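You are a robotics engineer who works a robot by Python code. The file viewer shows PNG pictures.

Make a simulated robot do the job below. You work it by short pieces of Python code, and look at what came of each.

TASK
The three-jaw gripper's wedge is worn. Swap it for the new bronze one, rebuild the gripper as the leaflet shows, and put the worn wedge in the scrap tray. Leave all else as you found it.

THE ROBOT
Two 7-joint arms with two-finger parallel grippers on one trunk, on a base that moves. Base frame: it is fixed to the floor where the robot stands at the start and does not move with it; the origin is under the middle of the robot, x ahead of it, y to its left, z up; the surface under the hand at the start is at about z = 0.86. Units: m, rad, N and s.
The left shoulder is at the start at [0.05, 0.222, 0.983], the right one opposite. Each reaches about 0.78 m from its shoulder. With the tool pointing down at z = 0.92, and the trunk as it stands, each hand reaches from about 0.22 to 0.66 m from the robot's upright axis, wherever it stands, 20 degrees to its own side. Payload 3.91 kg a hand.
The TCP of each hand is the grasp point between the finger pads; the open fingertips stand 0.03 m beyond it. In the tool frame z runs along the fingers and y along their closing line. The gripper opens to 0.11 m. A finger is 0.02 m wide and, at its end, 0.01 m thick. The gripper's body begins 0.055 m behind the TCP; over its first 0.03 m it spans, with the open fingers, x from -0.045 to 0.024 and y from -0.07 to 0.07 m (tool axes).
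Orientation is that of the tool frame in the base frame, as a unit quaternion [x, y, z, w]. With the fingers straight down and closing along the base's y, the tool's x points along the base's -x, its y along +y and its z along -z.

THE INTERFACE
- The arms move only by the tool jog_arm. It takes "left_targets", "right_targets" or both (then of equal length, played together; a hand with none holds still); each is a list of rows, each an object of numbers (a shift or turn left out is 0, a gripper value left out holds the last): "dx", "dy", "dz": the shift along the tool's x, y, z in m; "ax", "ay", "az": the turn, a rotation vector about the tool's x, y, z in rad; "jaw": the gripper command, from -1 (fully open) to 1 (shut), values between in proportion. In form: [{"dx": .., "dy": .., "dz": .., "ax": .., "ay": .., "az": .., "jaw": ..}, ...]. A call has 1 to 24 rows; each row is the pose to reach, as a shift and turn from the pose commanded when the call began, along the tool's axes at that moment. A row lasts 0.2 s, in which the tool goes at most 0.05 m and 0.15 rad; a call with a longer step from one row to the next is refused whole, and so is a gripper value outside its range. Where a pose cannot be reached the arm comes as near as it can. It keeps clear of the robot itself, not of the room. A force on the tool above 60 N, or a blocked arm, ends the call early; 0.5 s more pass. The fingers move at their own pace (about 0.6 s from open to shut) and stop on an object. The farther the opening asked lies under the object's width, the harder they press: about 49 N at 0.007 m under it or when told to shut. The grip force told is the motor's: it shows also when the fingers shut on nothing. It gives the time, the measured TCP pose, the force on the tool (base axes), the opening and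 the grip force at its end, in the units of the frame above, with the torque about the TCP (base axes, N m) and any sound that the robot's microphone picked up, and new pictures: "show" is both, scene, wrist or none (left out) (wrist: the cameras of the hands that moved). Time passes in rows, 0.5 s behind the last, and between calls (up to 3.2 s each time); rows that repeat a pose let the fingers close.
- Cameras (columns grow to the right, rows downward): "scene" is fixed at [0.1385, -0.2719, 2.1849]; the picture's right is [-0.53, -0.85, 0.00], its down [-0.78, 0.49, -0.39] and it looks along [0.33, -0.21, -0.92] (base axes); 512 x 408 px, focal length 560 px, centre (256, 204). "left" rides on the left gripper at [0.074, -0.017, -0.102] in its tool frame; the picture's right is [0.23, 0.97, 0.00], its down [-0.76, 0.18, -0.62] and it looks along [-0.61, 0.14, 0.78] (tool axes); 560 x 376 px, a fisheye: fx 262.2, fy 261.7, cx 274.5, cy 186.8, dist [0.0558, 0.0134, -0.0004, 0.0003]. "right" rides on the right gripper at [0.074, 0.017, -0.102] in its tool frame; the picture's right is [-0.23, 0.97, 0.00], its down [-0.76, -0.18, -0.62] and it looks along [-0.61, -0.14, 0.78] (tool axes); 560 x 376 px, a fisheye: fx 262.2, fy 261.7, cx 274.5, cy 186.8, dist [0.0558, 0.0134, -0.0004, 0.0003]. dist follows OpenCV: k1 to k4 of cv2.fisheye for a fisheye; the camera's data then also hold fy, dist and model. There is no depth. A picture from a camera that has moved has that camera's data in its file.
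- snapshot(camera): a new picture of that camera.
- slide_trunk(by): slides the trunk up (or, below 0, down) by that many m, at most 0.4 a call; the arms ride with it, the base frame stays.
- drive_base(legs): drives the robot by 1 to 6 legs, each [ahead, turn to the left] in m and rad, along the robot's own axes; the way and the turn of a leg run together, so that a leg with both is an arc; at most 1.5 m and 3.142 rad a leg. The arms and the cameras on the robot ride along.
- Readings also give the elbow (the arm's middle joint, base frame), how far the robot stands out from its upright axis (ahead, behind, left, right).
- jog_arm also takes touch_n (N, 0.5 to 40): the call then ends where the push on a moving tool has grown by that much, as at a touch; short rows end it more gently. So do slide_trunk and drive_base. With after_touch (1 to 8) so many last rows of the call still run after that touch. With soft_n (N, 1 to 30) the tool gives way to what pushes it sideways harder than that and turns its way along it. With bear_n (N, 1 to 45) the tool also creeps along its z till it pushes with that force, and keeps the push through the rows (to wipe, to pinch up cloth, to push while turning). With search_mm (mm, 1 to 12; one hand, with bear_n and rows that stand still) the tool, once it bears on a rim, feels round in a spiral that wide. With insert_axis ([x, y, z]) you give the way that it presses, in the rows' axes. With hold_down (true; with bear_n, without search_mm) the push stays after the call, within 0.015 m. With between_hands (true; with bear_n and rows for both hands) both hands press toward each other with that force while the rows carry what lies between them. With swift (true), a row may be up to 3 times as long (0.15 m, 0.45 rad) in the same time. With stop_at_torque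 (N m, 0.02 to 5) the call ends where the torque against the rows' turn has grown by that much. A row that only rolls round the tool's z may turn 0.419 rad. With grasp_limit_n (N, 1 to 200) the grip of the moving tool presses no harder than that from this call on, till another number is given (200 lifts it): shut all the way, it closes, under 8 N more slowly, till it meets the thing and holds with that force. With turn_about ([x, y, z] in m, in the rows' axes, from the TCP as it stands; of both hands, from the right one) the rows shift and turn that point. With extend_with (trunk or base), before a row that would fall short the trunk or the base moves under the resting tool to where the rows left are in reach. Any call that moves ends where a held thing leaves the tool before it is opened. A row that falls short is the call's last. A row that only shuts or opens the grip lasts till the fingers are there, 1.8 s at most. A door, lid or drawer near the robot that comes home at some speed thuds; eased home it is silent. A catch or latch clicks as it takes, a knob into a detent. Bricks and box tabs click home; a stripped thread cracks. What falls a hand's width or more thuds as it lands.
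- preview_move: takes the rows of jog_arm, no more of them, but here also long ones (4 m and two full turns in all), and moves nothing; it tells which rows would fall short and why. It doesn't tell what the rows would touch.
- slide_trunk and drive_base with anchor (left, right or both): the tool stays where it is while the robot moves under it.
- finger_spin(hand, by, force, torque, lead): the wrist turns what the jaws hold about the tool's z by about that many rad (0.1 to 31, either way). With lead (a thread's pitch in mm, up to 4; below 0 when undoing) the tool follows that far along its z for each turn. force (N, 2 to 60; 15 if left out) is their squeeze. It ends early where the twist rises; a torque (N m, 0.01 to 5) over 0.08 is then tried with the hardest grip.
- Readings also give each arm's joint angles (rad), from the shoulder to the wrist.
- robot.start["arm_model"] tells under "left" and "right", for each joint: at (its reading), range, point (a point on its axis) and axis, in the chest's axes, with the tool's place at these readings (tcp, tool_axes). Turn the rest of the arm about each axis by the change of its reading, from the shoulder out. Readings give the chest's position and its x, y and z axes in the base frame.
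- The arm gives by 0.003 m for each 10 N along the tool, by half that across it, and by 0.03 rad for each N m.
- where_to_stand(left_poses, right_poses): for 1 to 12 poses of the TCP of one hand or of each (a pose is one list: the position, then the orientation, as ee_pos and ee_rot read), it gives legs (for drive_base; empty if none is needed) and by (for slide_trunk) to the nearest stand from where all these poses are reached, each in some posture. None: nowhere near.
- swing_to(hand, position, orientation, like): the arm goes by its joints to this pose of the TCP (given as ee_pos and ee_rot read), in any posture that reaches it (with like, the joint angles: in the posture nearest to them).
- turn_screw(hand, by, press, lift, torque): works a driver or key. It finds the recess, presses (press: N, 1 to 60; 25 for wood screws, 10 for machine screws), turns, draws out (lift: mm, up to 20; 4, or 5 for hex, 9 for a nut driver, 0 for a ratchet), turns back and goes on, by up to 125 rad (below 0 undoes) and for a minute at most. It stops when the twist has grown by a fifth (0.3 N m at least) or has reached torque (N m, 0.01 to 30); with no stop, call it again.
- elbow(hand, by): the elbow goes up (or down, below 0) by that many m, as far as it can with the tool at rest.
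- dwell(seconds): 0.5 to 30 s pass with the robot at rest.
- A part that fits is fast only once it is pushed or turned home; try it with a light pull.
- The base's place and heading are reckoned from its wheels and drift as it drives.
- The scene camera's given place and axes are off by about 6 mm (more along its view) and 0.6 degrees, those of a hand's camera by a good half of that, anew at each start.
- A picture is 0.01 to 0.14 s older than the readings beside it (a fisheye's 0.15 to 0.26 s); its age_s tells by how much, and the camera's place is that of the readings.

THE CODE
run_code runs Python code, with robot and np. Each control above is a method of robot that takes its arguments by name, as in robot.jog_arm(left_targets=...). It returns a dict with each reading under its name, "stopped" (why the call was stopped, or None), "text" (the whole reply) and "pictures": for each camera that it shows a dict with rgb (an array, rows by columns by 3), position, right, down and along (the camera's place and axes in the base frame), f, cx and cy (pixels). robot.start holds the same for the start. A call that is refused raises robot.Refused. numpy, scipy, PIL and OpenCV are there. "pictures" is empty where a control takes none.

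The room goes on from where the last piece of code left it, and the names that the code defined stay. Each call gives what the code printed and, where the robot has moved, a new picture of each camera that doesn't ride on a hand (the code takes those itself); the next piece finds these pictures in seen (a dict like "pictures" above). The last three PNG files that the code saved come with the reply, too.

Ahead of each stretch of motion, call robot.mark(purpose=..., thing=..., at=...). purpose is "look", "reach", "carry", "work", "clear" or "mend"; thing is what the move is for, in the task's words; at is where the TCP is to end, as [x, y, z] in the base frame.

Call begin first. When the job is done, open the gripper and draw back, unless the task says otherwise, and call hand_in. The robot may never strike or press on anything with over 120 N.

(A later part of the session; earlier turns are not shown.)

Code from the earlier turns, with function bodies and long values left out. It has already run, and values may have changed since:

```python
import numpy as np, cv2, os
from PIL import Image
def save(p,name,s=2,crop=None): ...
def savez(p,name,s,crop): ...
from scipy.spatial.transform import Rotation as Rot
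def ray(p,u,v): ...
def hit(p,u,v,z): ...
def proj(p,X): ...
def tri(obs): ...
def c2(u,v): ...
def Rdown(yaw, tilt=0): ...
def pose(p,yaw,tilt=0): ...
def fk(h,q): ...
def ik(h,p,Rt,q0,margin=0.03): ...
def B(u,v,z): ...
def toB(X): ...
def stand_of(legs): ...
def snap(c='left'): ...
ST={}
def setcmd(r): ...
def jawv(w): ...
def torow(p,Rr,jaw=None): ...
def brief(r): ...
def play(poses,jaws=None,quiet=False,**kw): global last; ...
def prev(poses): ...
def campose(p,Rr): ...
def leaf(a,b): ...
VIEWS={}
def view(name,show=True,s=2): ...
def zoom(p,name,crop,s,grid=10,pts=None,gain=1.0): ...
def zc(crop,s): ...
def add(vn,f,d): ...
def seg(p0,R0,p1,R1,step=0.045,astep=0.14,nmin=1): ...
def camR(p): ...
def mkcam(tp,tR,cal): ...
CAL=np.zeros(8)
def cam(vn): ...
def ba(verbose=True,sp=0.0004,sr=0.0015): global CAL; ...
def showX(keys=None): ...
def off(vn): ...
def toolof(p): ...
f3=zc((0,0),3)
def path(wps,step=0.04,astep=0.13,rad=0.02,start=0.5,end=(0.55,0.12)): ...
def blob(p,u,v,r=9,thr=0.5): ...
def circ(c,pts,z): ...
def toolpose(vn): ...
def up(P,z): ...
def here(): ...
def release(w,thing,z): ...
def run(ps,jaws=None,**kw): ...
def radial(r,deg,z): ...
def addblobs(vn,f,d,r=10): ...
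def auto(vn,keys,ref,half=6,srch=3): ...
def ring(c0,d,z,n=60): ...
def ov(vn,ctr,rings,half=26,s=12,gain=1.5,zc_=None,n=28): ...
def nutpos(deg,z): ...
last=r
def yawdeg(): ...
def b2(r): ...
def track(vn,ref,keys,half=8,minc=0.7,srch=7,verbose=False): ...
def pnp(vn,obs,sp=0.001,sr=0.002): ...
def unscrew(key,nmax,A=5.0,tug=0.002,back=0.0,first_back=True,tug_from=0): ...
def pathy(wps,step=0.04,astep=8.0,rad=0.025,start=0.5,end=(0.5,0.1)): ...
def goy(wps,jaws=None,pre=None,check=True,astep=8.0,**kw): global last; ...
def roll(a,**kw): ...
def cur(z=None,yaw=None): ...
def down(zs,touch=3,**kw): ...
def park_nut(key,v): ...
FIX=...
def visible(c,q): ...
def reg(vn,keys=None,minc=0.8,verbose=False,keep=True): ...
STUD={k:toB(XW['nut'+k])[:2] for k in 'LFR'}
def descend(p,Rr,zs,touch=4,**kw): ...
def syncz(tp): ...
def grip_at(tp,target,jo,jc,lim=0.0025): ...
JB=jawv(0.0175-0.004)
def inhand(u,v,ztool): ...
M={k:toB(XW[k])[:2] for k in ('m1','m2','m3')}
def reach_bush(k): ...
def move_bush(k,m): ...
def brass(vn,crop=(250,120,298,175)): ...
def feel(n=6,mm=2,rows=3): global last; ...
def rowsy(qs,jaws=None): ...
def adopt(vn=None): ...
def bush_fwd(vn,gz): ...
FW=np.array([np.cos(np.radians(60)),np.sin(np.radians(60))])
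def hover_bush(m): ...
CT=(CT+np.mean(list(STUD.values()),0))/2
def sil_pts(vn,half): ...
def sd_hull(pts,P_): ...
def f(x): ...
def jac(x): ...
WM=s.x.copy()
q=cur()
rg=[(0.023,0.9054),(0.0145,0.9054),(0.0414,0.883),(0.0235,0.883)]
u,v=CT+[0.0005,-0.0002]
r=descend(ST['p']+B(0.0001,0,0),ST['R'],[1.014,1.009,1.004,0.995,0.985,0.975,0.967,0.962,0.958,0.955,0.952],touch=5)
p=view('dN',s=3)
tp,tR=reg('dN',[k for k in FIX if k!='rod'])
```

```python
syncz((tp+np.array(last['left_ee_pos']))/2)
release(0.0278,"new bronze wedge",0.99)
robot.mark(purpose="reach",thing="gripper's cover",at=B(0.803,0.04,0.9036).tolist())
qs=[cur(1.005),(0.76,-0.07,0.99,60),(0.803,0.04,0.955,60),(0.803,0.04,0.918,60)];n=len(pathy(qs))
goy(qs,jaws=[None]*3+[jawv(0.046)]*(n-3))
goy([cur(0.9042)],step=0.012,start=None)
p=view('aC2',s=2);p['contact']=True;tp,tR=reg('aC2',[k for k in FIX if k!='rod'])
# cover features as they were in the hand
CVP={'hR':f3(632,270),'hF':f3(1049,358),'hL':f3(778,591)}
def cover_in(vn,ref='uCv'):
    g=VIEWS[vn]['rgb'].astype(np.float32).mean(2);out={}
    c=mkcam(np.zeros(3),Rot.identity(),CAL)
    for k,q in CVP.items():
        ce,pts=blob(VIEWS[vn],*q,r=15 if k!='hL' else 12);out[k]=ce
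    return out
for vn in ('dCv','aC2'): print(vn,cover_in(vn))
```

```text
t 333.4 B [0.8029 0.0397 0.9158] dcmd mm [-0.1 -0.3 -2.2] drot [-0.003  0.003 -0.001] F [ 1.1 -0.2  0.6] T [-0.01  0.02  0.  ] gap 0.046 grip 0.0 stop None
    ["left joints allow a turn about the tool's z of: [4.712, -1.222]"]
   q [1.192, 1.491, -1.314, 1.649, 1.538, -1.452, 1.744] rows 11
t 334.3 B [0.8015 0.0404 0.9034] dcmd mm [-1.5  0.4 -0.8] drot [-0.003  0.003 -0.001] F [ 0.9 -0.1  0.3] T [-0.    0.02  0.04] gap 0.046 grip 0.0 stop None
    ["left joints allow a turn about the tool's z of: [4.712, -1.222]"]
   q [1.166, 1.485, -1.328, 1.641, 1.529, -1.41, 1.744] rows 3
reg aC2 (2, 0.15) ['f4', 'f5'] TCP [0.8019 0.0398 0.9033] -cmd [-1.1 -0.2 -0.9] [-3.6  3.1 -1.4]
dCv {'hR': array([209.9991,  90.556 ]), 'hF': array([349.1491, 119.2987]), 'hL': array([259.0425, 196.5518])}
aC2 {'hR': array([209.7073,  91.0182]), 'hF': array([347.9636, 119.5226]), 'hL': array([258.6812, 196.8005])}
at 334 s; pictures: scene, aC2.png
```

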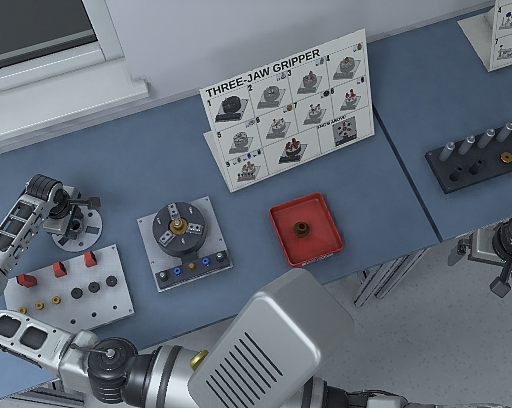

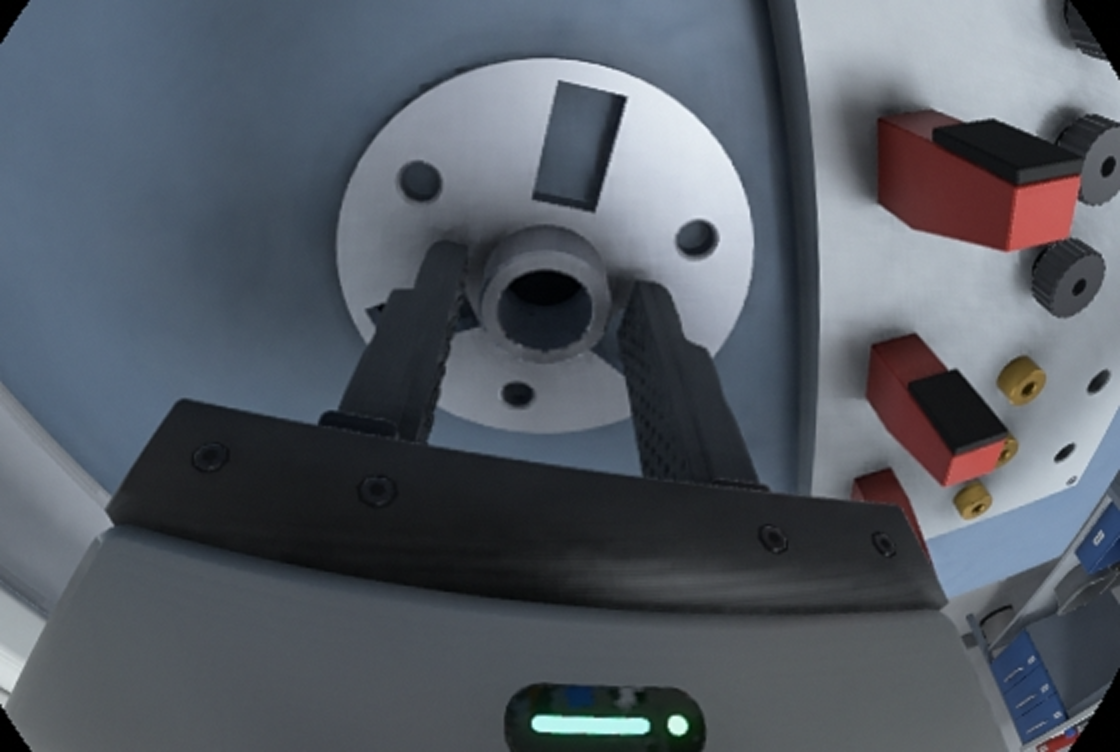

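```python
r=play([here()],1.0,quiet=True);b2(r)
robot.mark(purpose="carry",thing="gripper's cover",at=B(*CT,0.965).tolist())
u,v=CT+[0.0006,-0.0002]
goy([cur(0.995),(0.725,-0.145,1.014,60),(u,v,1.014,60),(u,v,1.003,60)],step=0.035,rad=0.02)
p=view('hC2',s=3);p['contact']=True;tp,tR=reg('hC2',[k for k in FIX if k!='rod'])
def match(vn,ref,q,half=12,srch=5):
    s=4;g=VIEWS[vn]['rgb'].astype(np.float32);g0=VIEWS[ref]['rgb'].astype(np.float32)
    def patch(g,h):
        a=np.arange(-h*s,h*s+1)/s;gx,gy=np.meshgrid(a,a);return cv2.remap(g,(q[0]+gx).astype(np.float32),(q[1]+gy).astype(np.float32),cv2.INTER_CUBIC)
    Mm=cv2.matchTemplate(patch(g,half+srch),patch(g0,half),cv2.TM_CCOEFF_NORMED);_,mx,_,loc=cv2.minMaxLoc(Mm)
    return np.array(loc)/s-srch,round(mx,2)
for k,q in list(CVP.items())+[('slot1',f3(843,120)),('slot2',f3(943,143)),('slot3',f3(801,297)),('slot4',f3(897,318))]: print(k,match('hC2','uCv',q,half=12 if k[0]=='h' else 6),match('uCv','gCv',q,half=12 if k[0]=='h' else 6))
print(toB(toolpose('uCv')[0]),toB(toolpose('gCv')[0]),(tR*toolpose('uCv')[1].inv()).as_rotvec(),(tR*toolpose('gCv')[1].inv()).as_rotvec())
```

```text
t 335.1 z 0.9034 d [-1.5  0.4 -0.8] F [ 0.  -0.1  0.1] Tz 0.03 gap 0.035 48.3 q [ 1.17  1.48 -1.33  1.64  1.53 -1.41  1.74] []
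t 338.2 B [ 0.7002 -0.2016  1.0034] dcmd mm [-0.6  1.3  0.4] drot [-0.003  0.003 -0.001] F [-0.5 -0.6 -3.2] T [ 0.   -0.01  0.01] gap 0.035 grip 49.3 stop None
    ["left joints allow a turn about the tool's z of: [5.411, -0.349]"]
   q [1.344, 0.929, -1.15, 1.927, 1.525, -1.834, 2.552] rows 13
reg hC2 (8, 0.16) ['f1', 'f2', 'pFR', 'pBR', 'sRB', 'blueL', 'blueR', 'sil'] TCP [ 0.7002 -0.2028  1.0024] -cmd [-0.6  0.1 -0.6] [-3.6  2.2 -3.2]
hR (array([-0.25,  1.  ]), 0.99) (array([-0.75,  0.75]), 0.39)
hF (array([0., 1.]), 1.0) (array([0.25, 0.  ]), 0.84)
hL (array([-0.25,  1.25]), 0.99) (array([0. , 0.5]), 0.76)
slot1 (array([-0.25,  1.  ]), 0.99) (array([ 0.  , -0.25]), 0.97)
slot2 (array([0., 1.]), 1.0) (array([-0.5,  0. ]), 0.93)
slot3 (array([-0.25,  1.25]), 0.97) (array([ 2.25, -5.  ]), 0.4)
slot4 (array([0., 1.]), 0.99) (array([5., 5.]), 0.48)
[ 0.7    -0.2026  1.0035] [ 0.7005 -0.2028  0.9651] [-0.0003  0.0037 -0.0001] [ 0.0002 -0.0002 -0.0003]
at 338 s; pictures: scene, hC2.png
```

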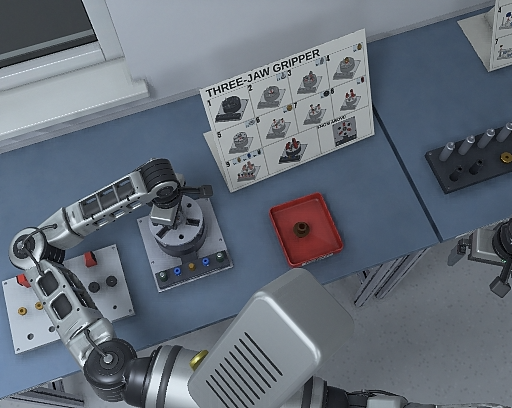

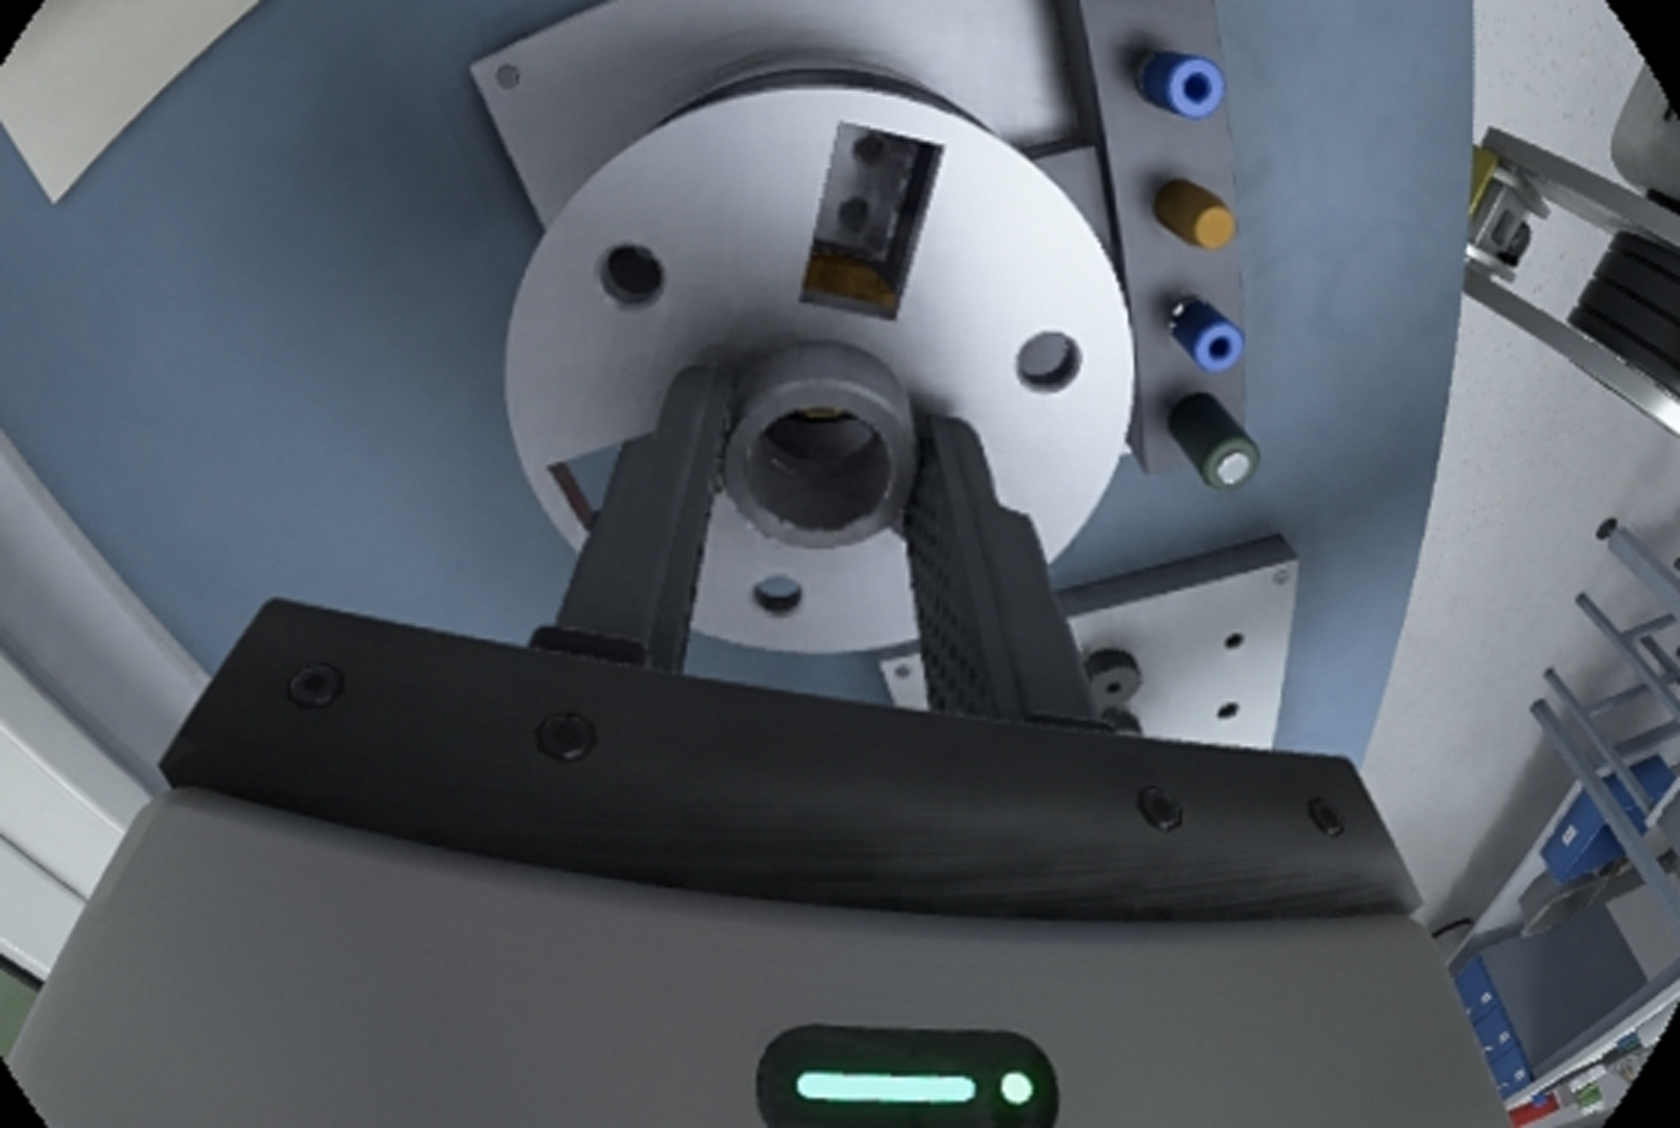

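```python
r=descend(ST['p']+B(-0.0002,-0.0003,0),ST['R'],[0.997,0.991,0.985,0.980,0.975,0.970,0.966,0.963,0.960,0.958],touch=6)
p=view('dC2',s=3);p['contact']=True;tp,tR=reg('dC2',[k for k in FIX if k!='rod'])
```

```text
t 340.7 B [ 0.7005 -0.2039  0.9651] dcmd mm [-0.1 -0.8 -0.3] drot [-0.003  0.003 -0.001] F [-0.3  0.4 -1.4] T [0.02 0.04 0.  ] gap 0.035 grip 49.1 stop stopped in row 10 
reg dC2 (6, 0.22) ['f1', 'pFR', 'sRB', 'blueL', 'blueR', 'sil'] TCP [ 0.7012 -0.2031  0.9652] -cmd [ 0.6  0.1 -0.2] [-4.6  5.6 -1.9]
at 341 s; pictures: scene, dC2.png
```

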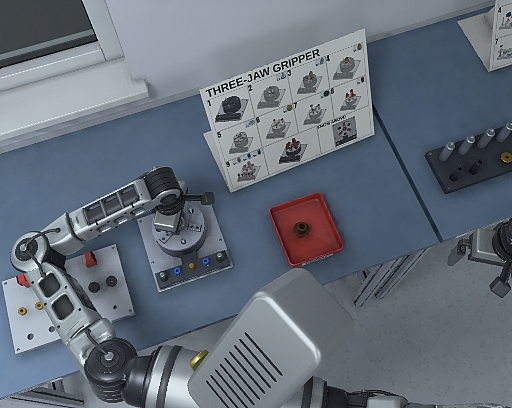

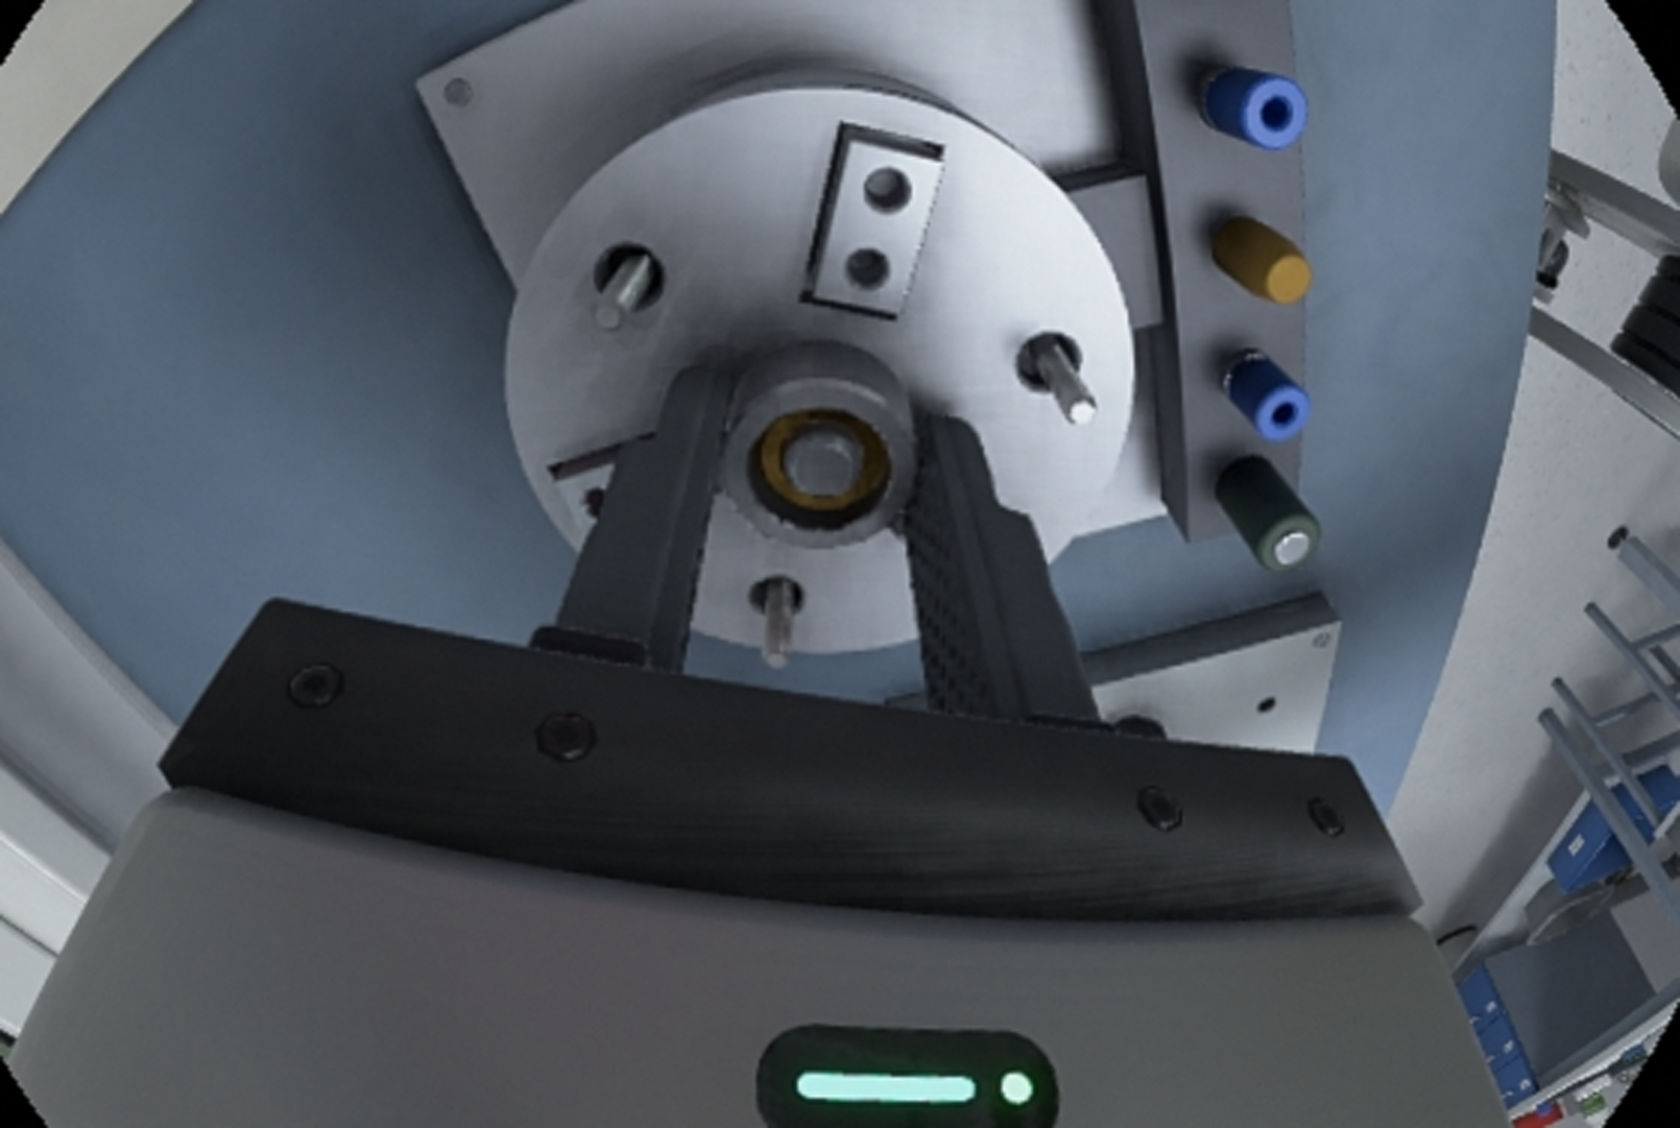

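```python
for k,q,h in [('studR',(608,312),4),('studF',(1076,408),4),('studL',(774,655),4),('jBo',(883,186),8),('jBi',(863,265),8),('rod',(820,458),8),('blueR',(1270,108),10),('sRB',(456,91),6),('greenL',(1288,543),8)]:
    print(k,match('dC2','gCv',f3(*q),half=h,srch=4))
for k,q,h in [('slot1',(843,120),5),('slot2',(943,143),5),('slot3',(801,297),5),('slot4',(897,318),5),('edgeL',(508,370),8),('edgeR',(1133,365),8)]:
    print(k,match('dC2','gCv',f3(*q),half=h,srch=4),match('dC2','hC2',f3(*q),half=h,srch=4))
A_=[np.array(Image.fromarray(VIEWS[v]['rgb'][30:225,185:375]).resize((760,780),Image.BICUBIC)) for v in ('gCv','dC2')]
Image.fromarray((255*(np.hstack(A_)/255.)**0.7).astype(np.uint8)).save('a.png')
```

```text
studR (array([1.25, 0.  ]), 0.96)
studF (array([1.25, 0.  ]), 0.99)
studL (array([1.  , 0.25]), 0.89)
jBo (array([1.25, 0.25]), 0.99)
jBi (array([1.25, 0.  ]), 0.99)
rod (array([1.  , 0.25]), 0.91)
blueR (array([0.5, 0.5]), 0.99)
sRB (array([0.75, 0.25]), 0.97)
greenL (array([0.75, 0.  ]), 0.98)
slot1 (array([0., 1.]), 0.99) (array([0., 0.]), 0.98)
slot2 (array([0.  , 0.75]), 0.97) (array([ 0.25, -0.25]), 0.99)
slot3 (array([0.75, 0.75]), 0.89) (array([-0.5 ,  0.25]), 0.8)
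slot4 (array([0.  , 0.25]), 0.96) (array([-0.25,  2.5 ]), 0.76)
edgeL (array([-0.25, -1.  ]), 1.0) (array([0.  , 0.25]), 1.0)
edgeR (array([ 0.  , -0.25]), 1.0) (array([ 0.25, -0.5 ]), 0.99)
at 341 s; pictures: a.png
```

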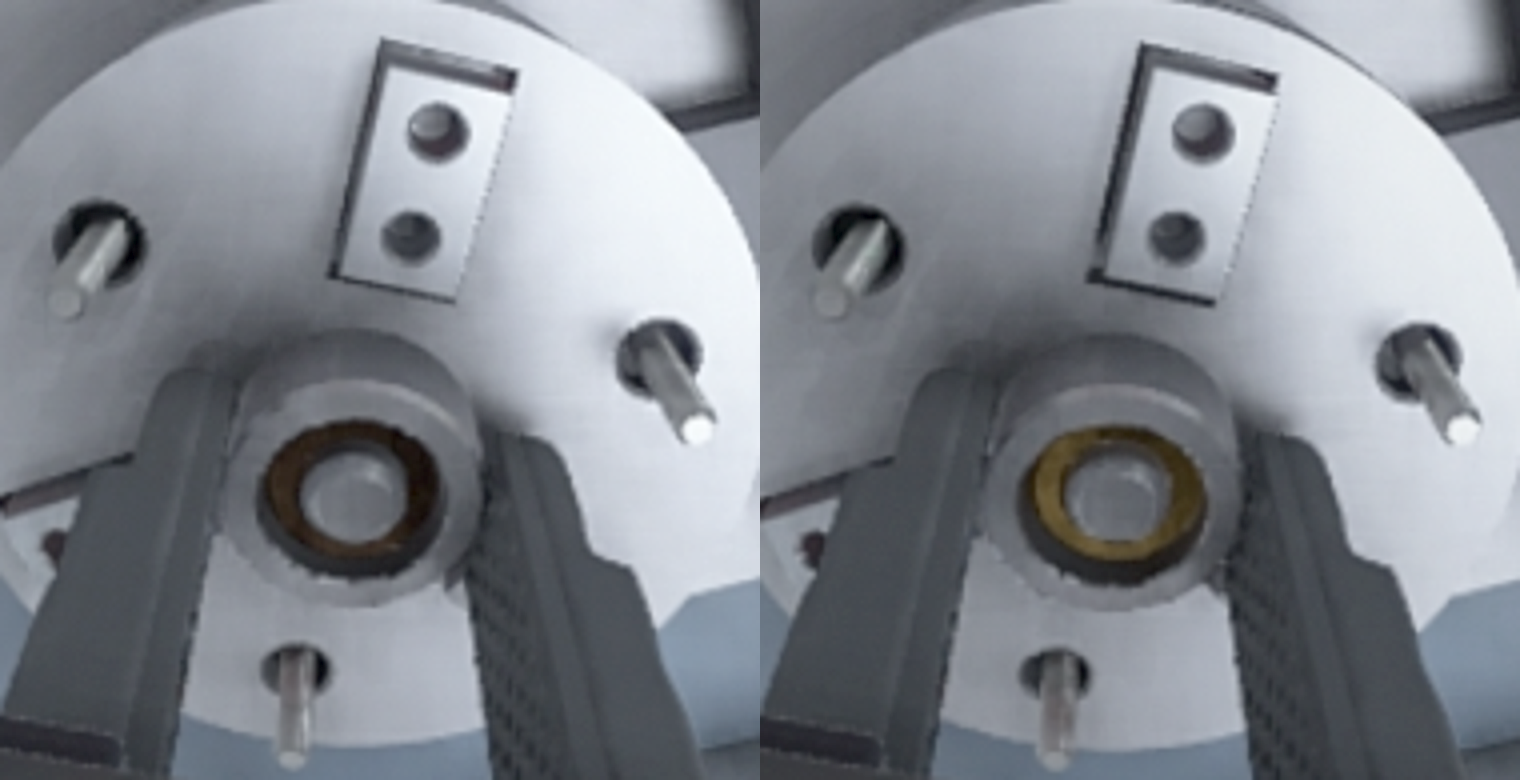

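```python
robot.mark(purpose="carry",thing="gripper's cover",at=(ST['p']+B(-0.0009,-0.0001,0)).tolist())
t=(ST['p']+B(-0.0009,-0.0001,-0.0003),ST['R'])
r=play([t],quiet=True);b2(r)
p=view('dC3',False);p['contact']=True
for k,q,h in [('studR',(608,312),4),('studF',(1076,408),4),('jBo',(883,186),8),('rod',(820,458),8),('slot1',(843,120),5),('slot2',(943,143),5)]:
    print(k,match('dC3','gCv',f3(*q),half=h,srch=4))
```

```text
t 341.0 z 0.9652 d [ 0.8 -0.7  0.1] F [ 2.8  0.7 -0.4] Tz -0.07 gap 0.035 48.9 q [ 1.26  0.94 -1.18  1.94  1.45 -1.76  2.54] []
studR (array([0.75, 0.5 ]), 0.95)
studF (array([0.25, 0.  ]), 0.99)
jBo (array([0.5, 0. ]), 0.99)
rod (array([0.25, 0.  ]), 0.92)
slot1 (array([0., 1.]), 0.99)
slot2 (array([0.  , 0.75]), 0.98)
at 341 s; pictures: scene
```

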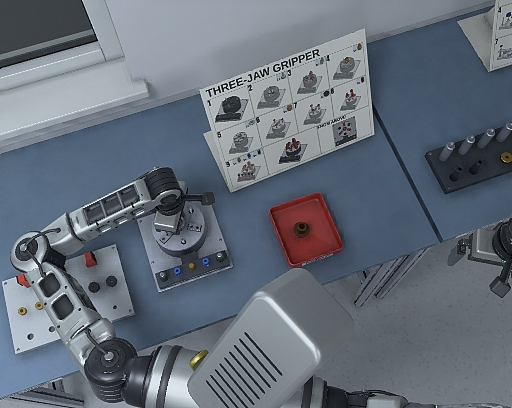

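```python
NOROD=[k for k in FIX if k!='rod']
def fetch_bush(m,w_rel,thing_rel):
    release(w_rel,thing_rel,0.995)
    u,v=M[m]+[0.0005,0.0003]
    robot.mark(purpose="reach",thing="brass bush",at=B(u,v,0.907).tolist())
    qs=[cur(1.003),(0.655,-0.05,0.99,60),(u,v,0.962,60),(u,v,0.921,60)];n=len(pathy(qs))
    goy(qs,jaws=[None]*3+[jawv(0.028)]*(n-3))
    p=view('f'+m,False);p['contact']=True;tp,tR=reg('f'+m,[k for k in NOROD if k[0]!='m' or k>'z'or (k=='m1' and m!='m1') or (k=='m2' and m=='m3')])
    return tp,tR
def grip_bush(m,tp):
    syncz(tp);d=np.clip(M[m]-toB(tp)[:2],-0.002,0.002);q=cur()
    qs=pathy([(q[0]+d[0],q[1]+d[1],0.9076,60)],step=0.012,start=None)
    goy([(q[0]+d[0],q[1]+d[1],0.9076,60)],step=0.012,start=None)
    r=play([here()],JB,quiet=True);b2(r)
    if not 0.0155<r['left_finger_gap']<0.0185: raise RuntimeError('gap')
    p=view('g'+m,False);p['contact']=True
    return reg('g'+m,[k for k in NOROD if k[0]!='m' or (k=='m1' and m!='m1') or (k=='m2' and m=='m3')])
def hover_stud(k,z=0.998,thing="brass bush",name=None):
    u,v=STUD[k]+[0.0006,-0.0003]
    robot.mark(purpose="carry",thing=thing,at=B(u,v,0.96).tolist())
    goy([cur(0.965),(0.655,-0.05,1.005,60),(u,v,1.015,60),(u,v,z,60)],start=0.3)
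    vn=name or 'hs'+k;p=view(vn,s=3);p['contact']=True
    return reg(vn,NOROD)
tp,tR=fetch_bush('m1',0.046,"gripper's cover")
gp,gR=grip_bush('m1',tp)
tp,tR=hover_stud('R')
print(brass('gm1'),brass('hsR'),brass('dm3'),match('gm1','dm3',(273.5,150),half=13,srch=4),match('hsR','dm3',(273.5,150),half=13,srch=4))
```

```text
t 344.3 B [0.6329 0.1225 0.9203] dcmd mm [-0.8  0.3 -0.7] drot [-0.001  0.008 -0.003] F [-0.3  0.3 -0.6] T [-0.02 -0.   -0.02] gap 0.0279 grip 0.2 stop None
    ["left joints allow a turn about the tool's z of: [4.712, -1.222]"]
   q [1.14, 2.136, -1.491, 2.231, 1.583, -1.211, 1.688] rows 12
reg fm1 (3, 0.1) ['f3', 'f4', 'f5'] TCP [0.6336 0.1221 0.922 ] -cmd [-0.1 -0.1  1. ] [ 0.3  7.9 -2.5]
t 345.1 B [0.6332 0.1219 0.9082] dcmd mm [-0.1 -0.2  0.6] drot [ 0.001  0.007 -0.003] F [-0.3  0.4  4. ] T [-0.   -0.09 -0.02] gap 0.0278 grip 0.1 stop None
    ["left joints allow a turn about the tool's z of: [4.712, -1.222]"]
   q [1.126, 2.117, -1.527, 2.227, 1.55, -1.168, 1.707] rows 3
t 345.8 z 0.9087 d [-0.   0.1  1.1] F [-0.4  0.4  4.5] Tz 0.05 gap 0.0168 22.9 q [ 1.13  2.12 -1.53  2.23  1.55 -1.16  1.71] []
reg gm1 (3, 0.06) ['f3', 'f4', 'f5'] TCP [0.6331 0.1216 0.9079] -cmd [-0.2 -0.5  0.3] [ 0.7  1.9 -0. ]
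t 348.8 B [ 0.7234 -0.2431  0.9975] dcmd mm [-0.6 -0.6 -0.5] drot [ 0.002  0.005 -0.003] F [ 0.5 -0.8 -0.9] T [-0.03 -0.03  0.01] gap 0.0168 grip 23.8 stop None
    ["left joints allow a turn about the tool's z of: [5.411, -0.524]"]
   q [1.4, 0.791, -1.237, 1.742, 1.487, -1.799, 2.51] rows 14
reg hsR (8, 0.18) ['f1', 'pFR', 'sRF', 'sRB', 'blueL', 'blueR', 'greenR', 'sil'] TCP [ 0.7236 -0.2428  0.9974] -cmd [-0.4 -0.3 -0.6] [ 1.4  4.2 -2. ]
[273.5625 131.125  166.5     31.125 ] [273.75  129.875 166.     31.25 ] [273.875 130.25  165.375  31.5  ] (array([0., 1.]), 0.82) (array([-0.25,  0.25]), 0.75)
at 349 s; pictures: scene, hsR.png
```

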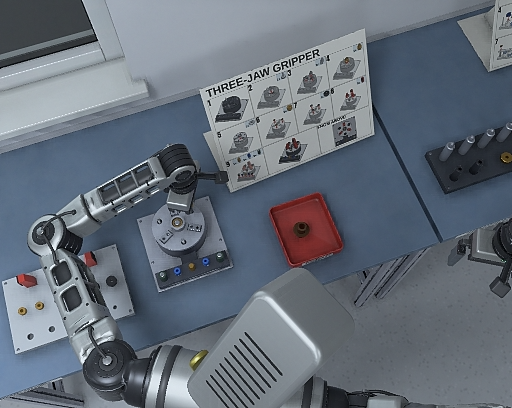

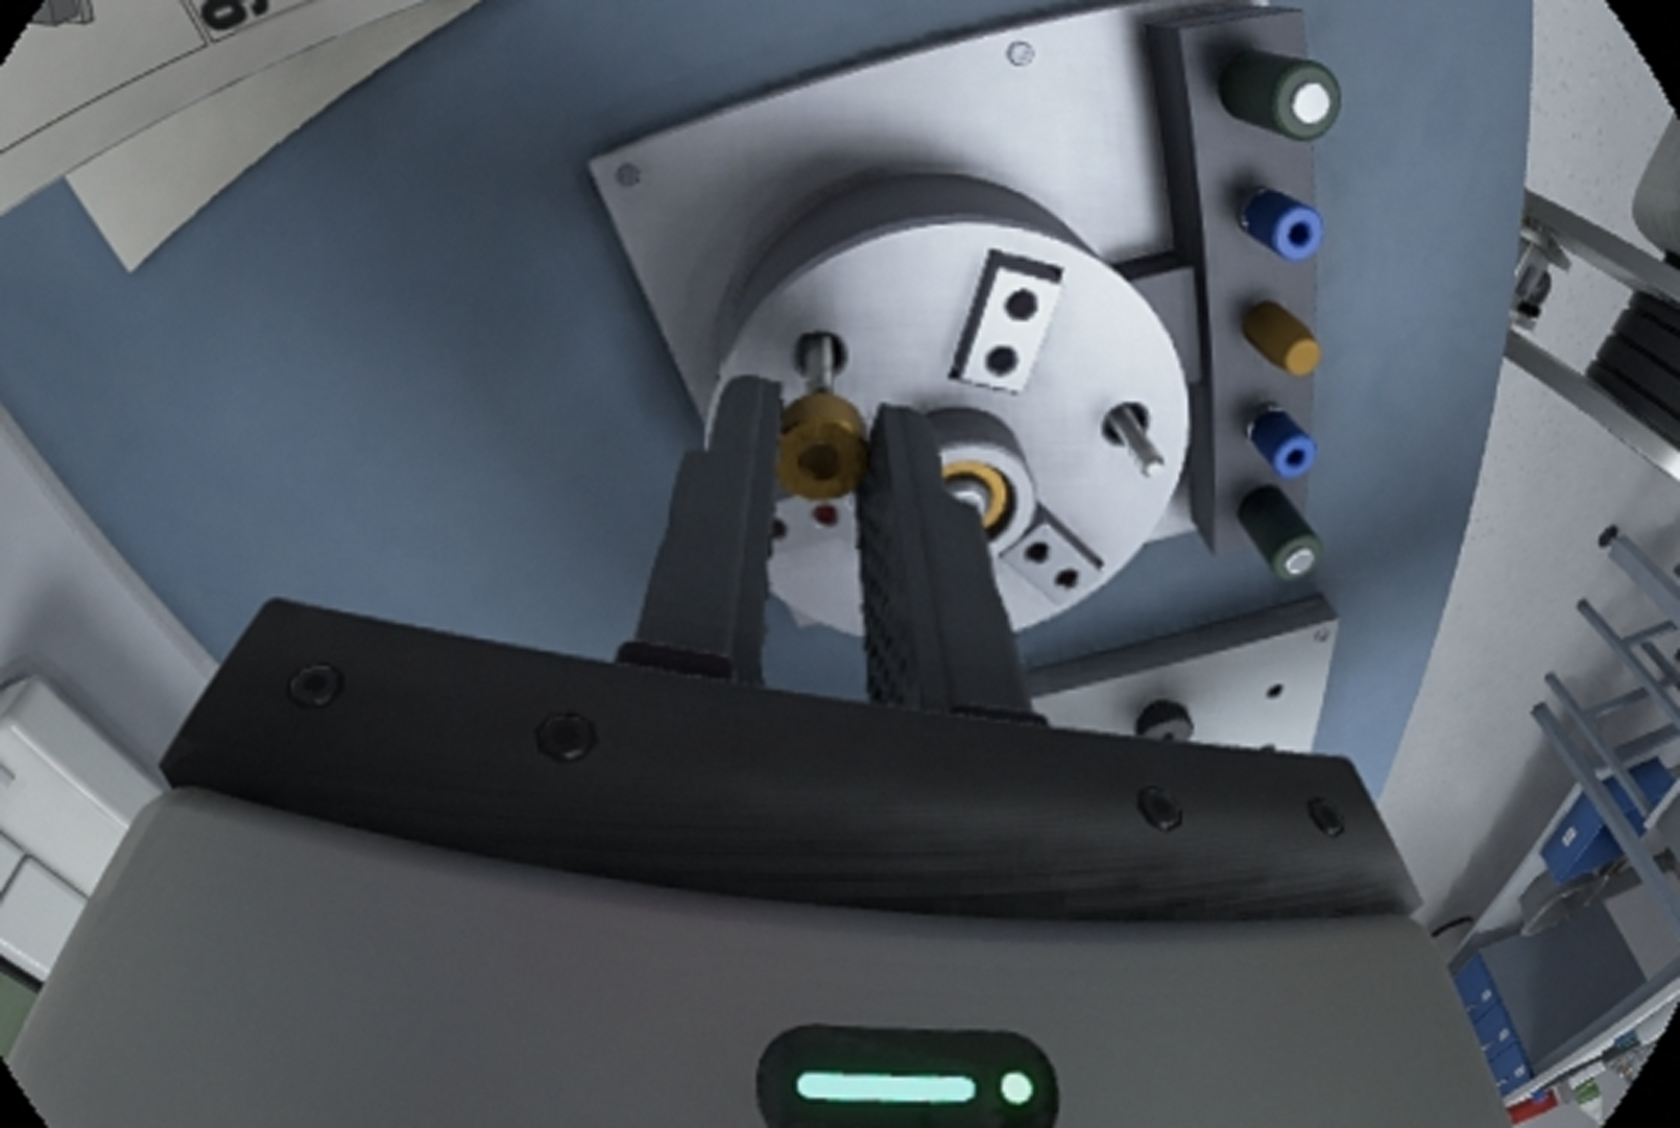

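```python
r=descend(ST['p']+B(-0.0004,0.0001,0),ST['R'],[0.992,0.987,0.982,0.975,0.969,0.965,0.961,0.958,0.955],touch=5)
p=view('dsR',s=3);p['contact']=True;tp,tR=reg('dsR',NOROD)
```

```text
t 351.4 B [ 0.7221 -0.2417  0.9601] dcmd mm [-1.5  0.6 -0.3] drot [ 0.     0.    -0.003] F [ 1.1 -0.4  1.3] T [ 0.02 -0.06 -0.01] gap 0.0168 grip 23.8 stop stopped in row 9 (
reg dsR (7, 0.21) ['pFR', 'sRF', 'sRB', 'blueL', 'blueR', 'greenR', 'sil'] TCP [ 0.7233 -0.2424  0.9592] -cmd [-0.3 -0.1 -1.2] [-2.8  0.4 -1.4]
at 351 s; pictures: scene, dsR.png
```

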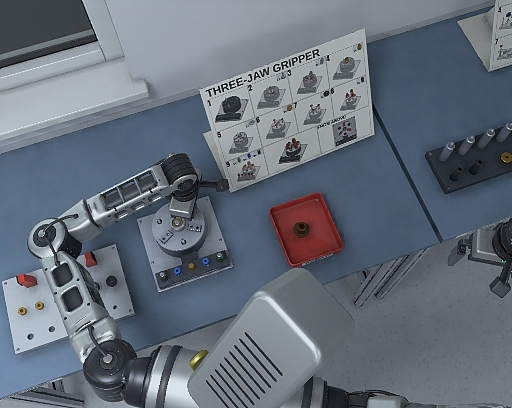

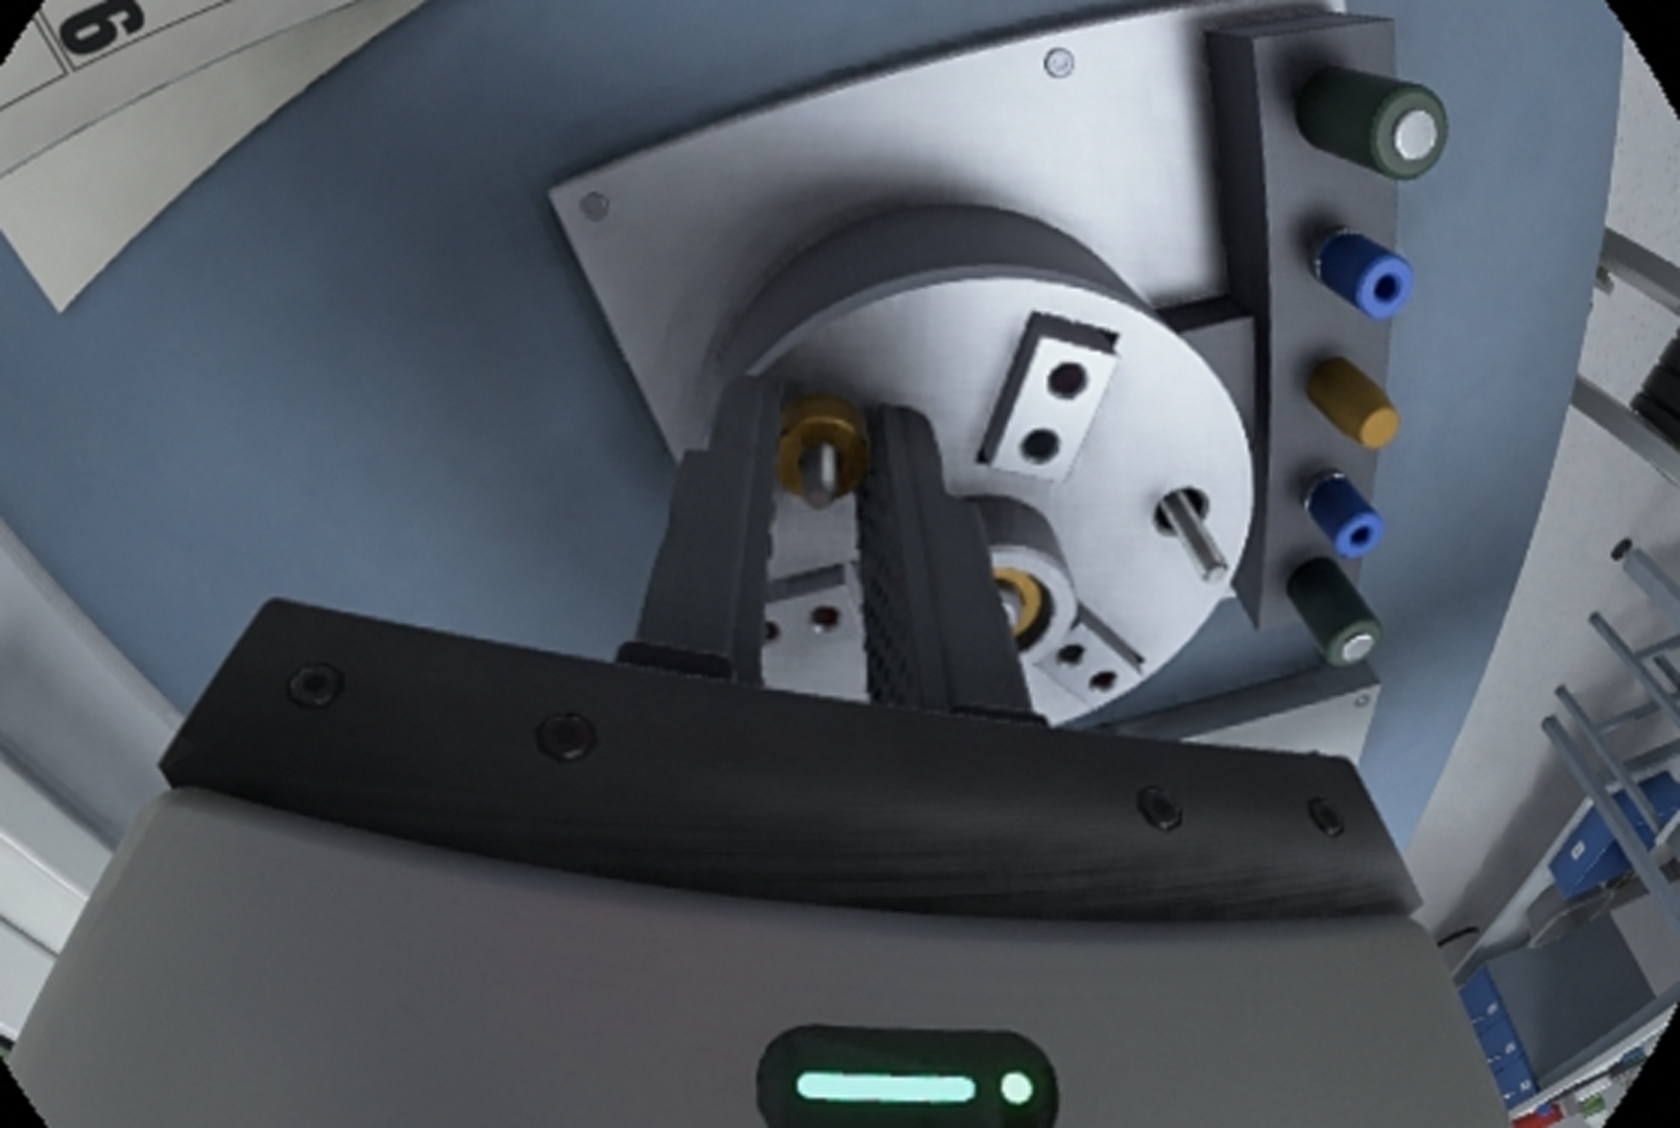

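```python
def grip_bush(m,tp):
    syncz((tp+np.array(last['left_ee_pos']))/2);d=np.clip(M[m]-toB(tp)[:2],-0.002,0.002);q=cur()
    goy([(q[0]+d[0],q[1]+d[1],0.9093,60)],step=0.012,start=None)
    r=play([here()],JB,quiet=True);b2(r)
    if not 0.0155<r['left_finger_gap']<0.0185: raise RuntimeError('gap')
    p=view('g'+m,False);p['contact']=True
    return reg('g'+m,[k for k in NOROD if k[0]!='m' or (k=='m1' and m!='m1') or (k=='m2' and m=='m3')])
tp,tR=fetch_bush('m2',0.027,"brass bush")
gp,gR=grip_bush('m2',tp)
tp,tR=hover_stud('F',z=0.999)
print(brass('hsF'),'in hand by fit',M['m2']-toB(gp)[:2],'by pixels fwd',(brass('hsF')[2]-165.3)*0.00062+(gp[2]-0.9073)*0.6)
```

```text
t 355.4 B [0.6313 0.1619 0.9206] dcmd mm [-2.1 -0.5 -0.4] drot [ 0.     0.004 -0.001] F [-0.4 -0.7  0.1] T [-0.03 -0.02  0.01] gap 0.0281 grip 0.0 stop None
    ["left joints allow a turn about the tool's z of: [4.538, -1.396]"]
   q [1.251, 2.203, -1.588, 2.15, 1.581, -1.239, 1.532] rows 15
reg fm2 (3, 0.09) ['f4', 'f5', 'm1'] TCP [0.6326 0.1616 0.9201] -cmd [-0.8 -0.8 -0.9] [ 0.8  4.3 -1.8]
t 356.3 B [0.6339 0.1632 0.9097] dcmd mm [0.2 0.3 0.4] drot [ 0.     0.004 -0.001] F [-0.3 -0.3 -0.7] T [-0.01 -0.03  0.02] gap 0.0281 grip 0.1 stop None
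    ["left joints allow a turn about the tool's z of: [4.538, -1.396]"]
   q [1.244, 2.187, -1.621, 2.138, 1.562, -1.206, 1.536] rows 3
t 357.0 z 0.9096 d [0.2 0.4 0.3] F [-0.1 -0.2 -0.2] Tz 0.02 gap 0.0169 23.9 q [ 1.24  2.19 -1.62  2.14  1.56 -1.21  1.54] []
reg gm2 (3, 0.1) ['f4', 'f5', 'm1'] TCP [0.6336 0.1622 0.9088] -cmd [-0.1 -0.6 -0.5] [ 1.   4.  -0.5]
t 360.0 B [ 0.6545 -0.2029  0.9988] dcmd mm [-0.4  0.3 -0.2] drot [ 0.     0.004 -0.001] F [-0.2  0.1  0. ] T [ 0.    0.03 -0.03] gap 0.0169 grip 23.5 stop None
    ["left joints allow a turn about the tool's z of: [5.585, -0.175]"]
   q [1.347, 0.939, -1.187, 2.091, 1.562, -1.812, 2.714] rows 13
reg hsF (6, 0.19) ['f1', 'pFR', 'sRB', 'blueL', 'blueR', 'sil'] TCP [ 0.6546 -0.2037  0.9995] -cmd [-0.3 -0.5  0.5] [-0.   3.6  0.7]
[274.5625 127.     162.125   31.125 ] in hand by fit [-0.0006 -0.0002] by pixels fwd -0.0010806839015309218
at 360 s; pictures: scene, hsF.png
```

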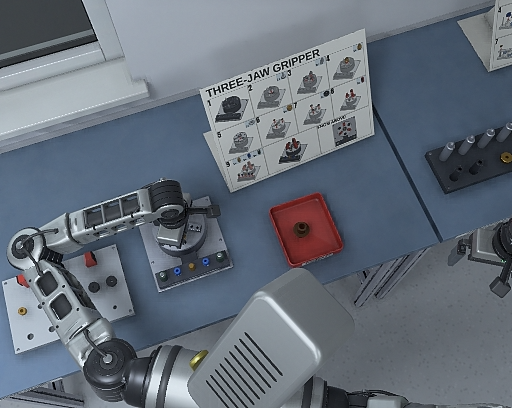

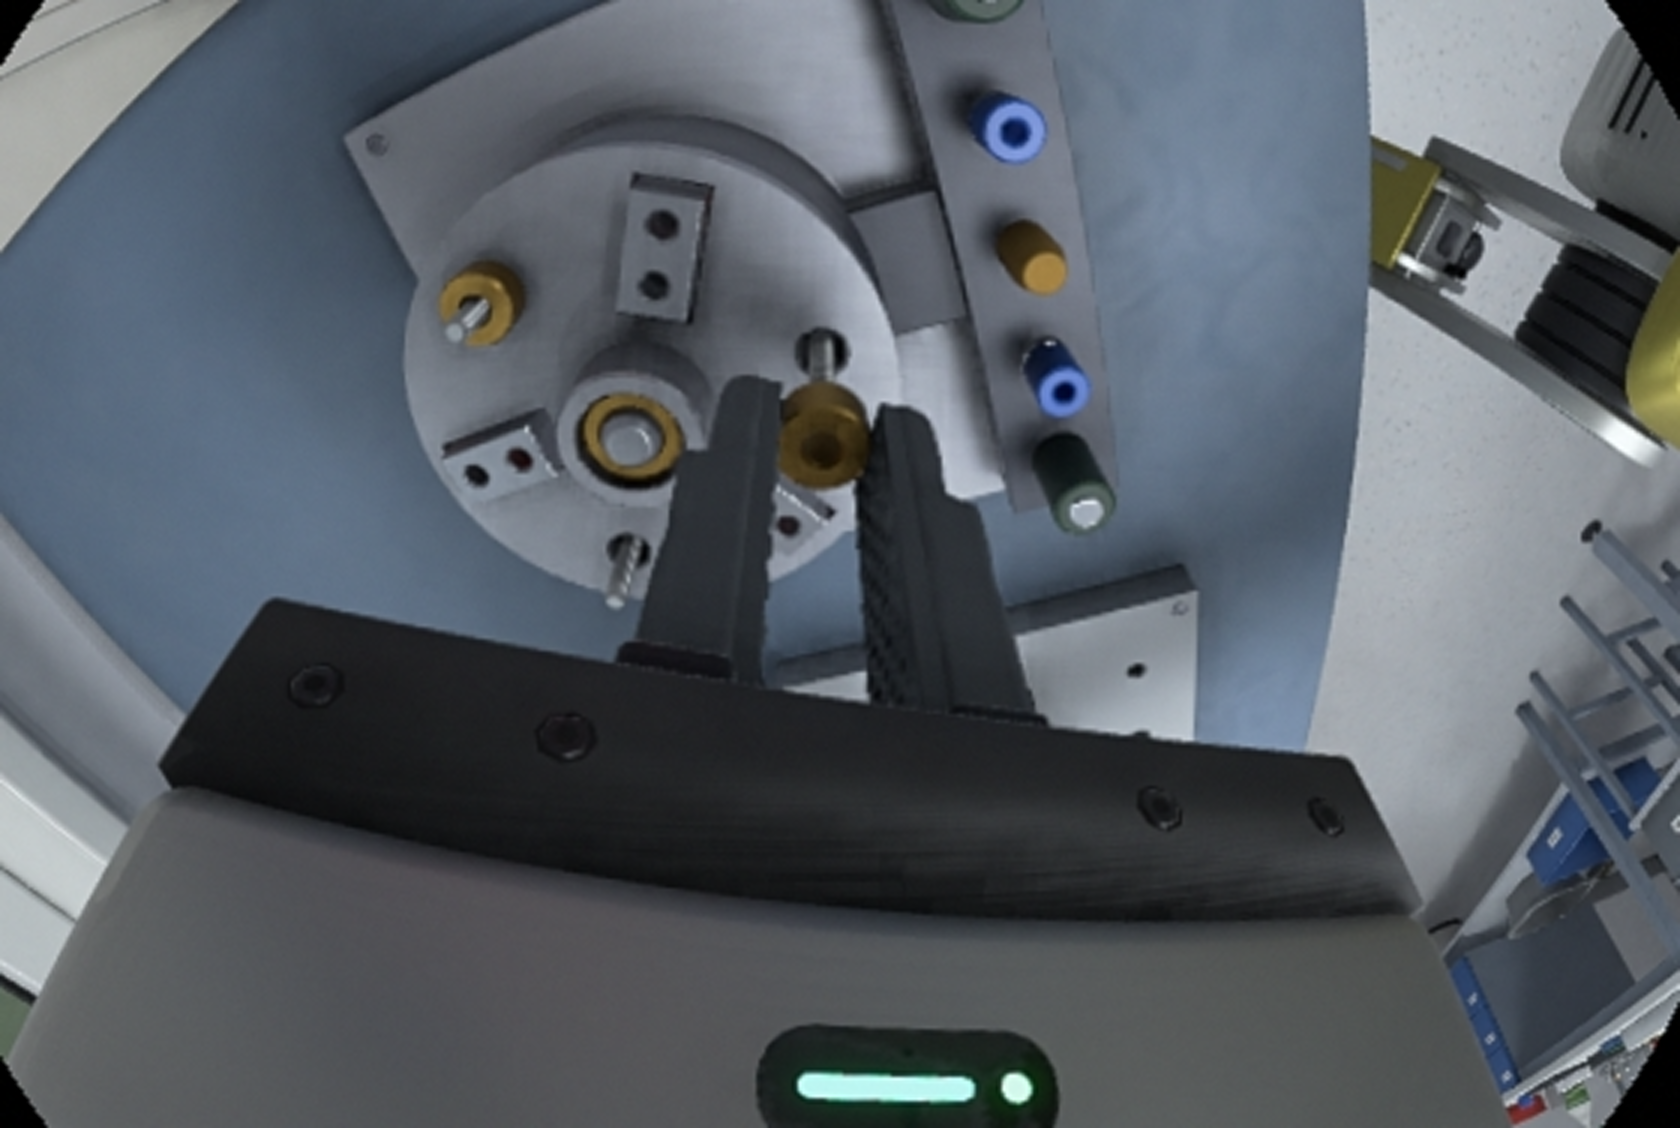

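```python
print(toB(hit(cam('hsF'),*f3(822,350),0.9275)),STUD['F'])
def seat_bush(k,tp,fwd):
    d=np.clip(STUD[k]+[0.0001,0.0001]-fwd*FW-toB(tp)[:2],-0.002,0.002);print('shift',d)
    r=descend(ST['p']+B(*d,0),ST['R'],[0.994,0.989,0.984,0.976,0.970,0.966,0.962,0.959,0.956],touch=5)
    p=view('ds'+k,s=3);p['contact']=True;return reg('ds'+k,NOROD)
tp,tR=seat_bush('F',tp,-0.0009)
```

```text
[ 0.6539 -0.2033  0.9275] [ 0.6543 -0.2029]
shift [0.0003 0.0016]
t 362.6 B [ 0.6531 -0.2011  0.9618] dcmd mm [-2.   0.5 -0.3] drot [ 0.     0.004 -0.001] F [1.2 0.1 0.7] T [-0.01 -0.02  0.03] gap 0.0169 grip 23.7 stop stopped in row 9 (
reg dsF (5, 0.19) ['pFR', 'sRB', 'blueL', 'blueR', 'sil'] TCP [ 0.6547 -0.2015  0.9613] -cmd [-0.4  0.1 -0.8] [-2.8  5.2 -1.3]
at 363 s; pictures: scene, dsF.png
```

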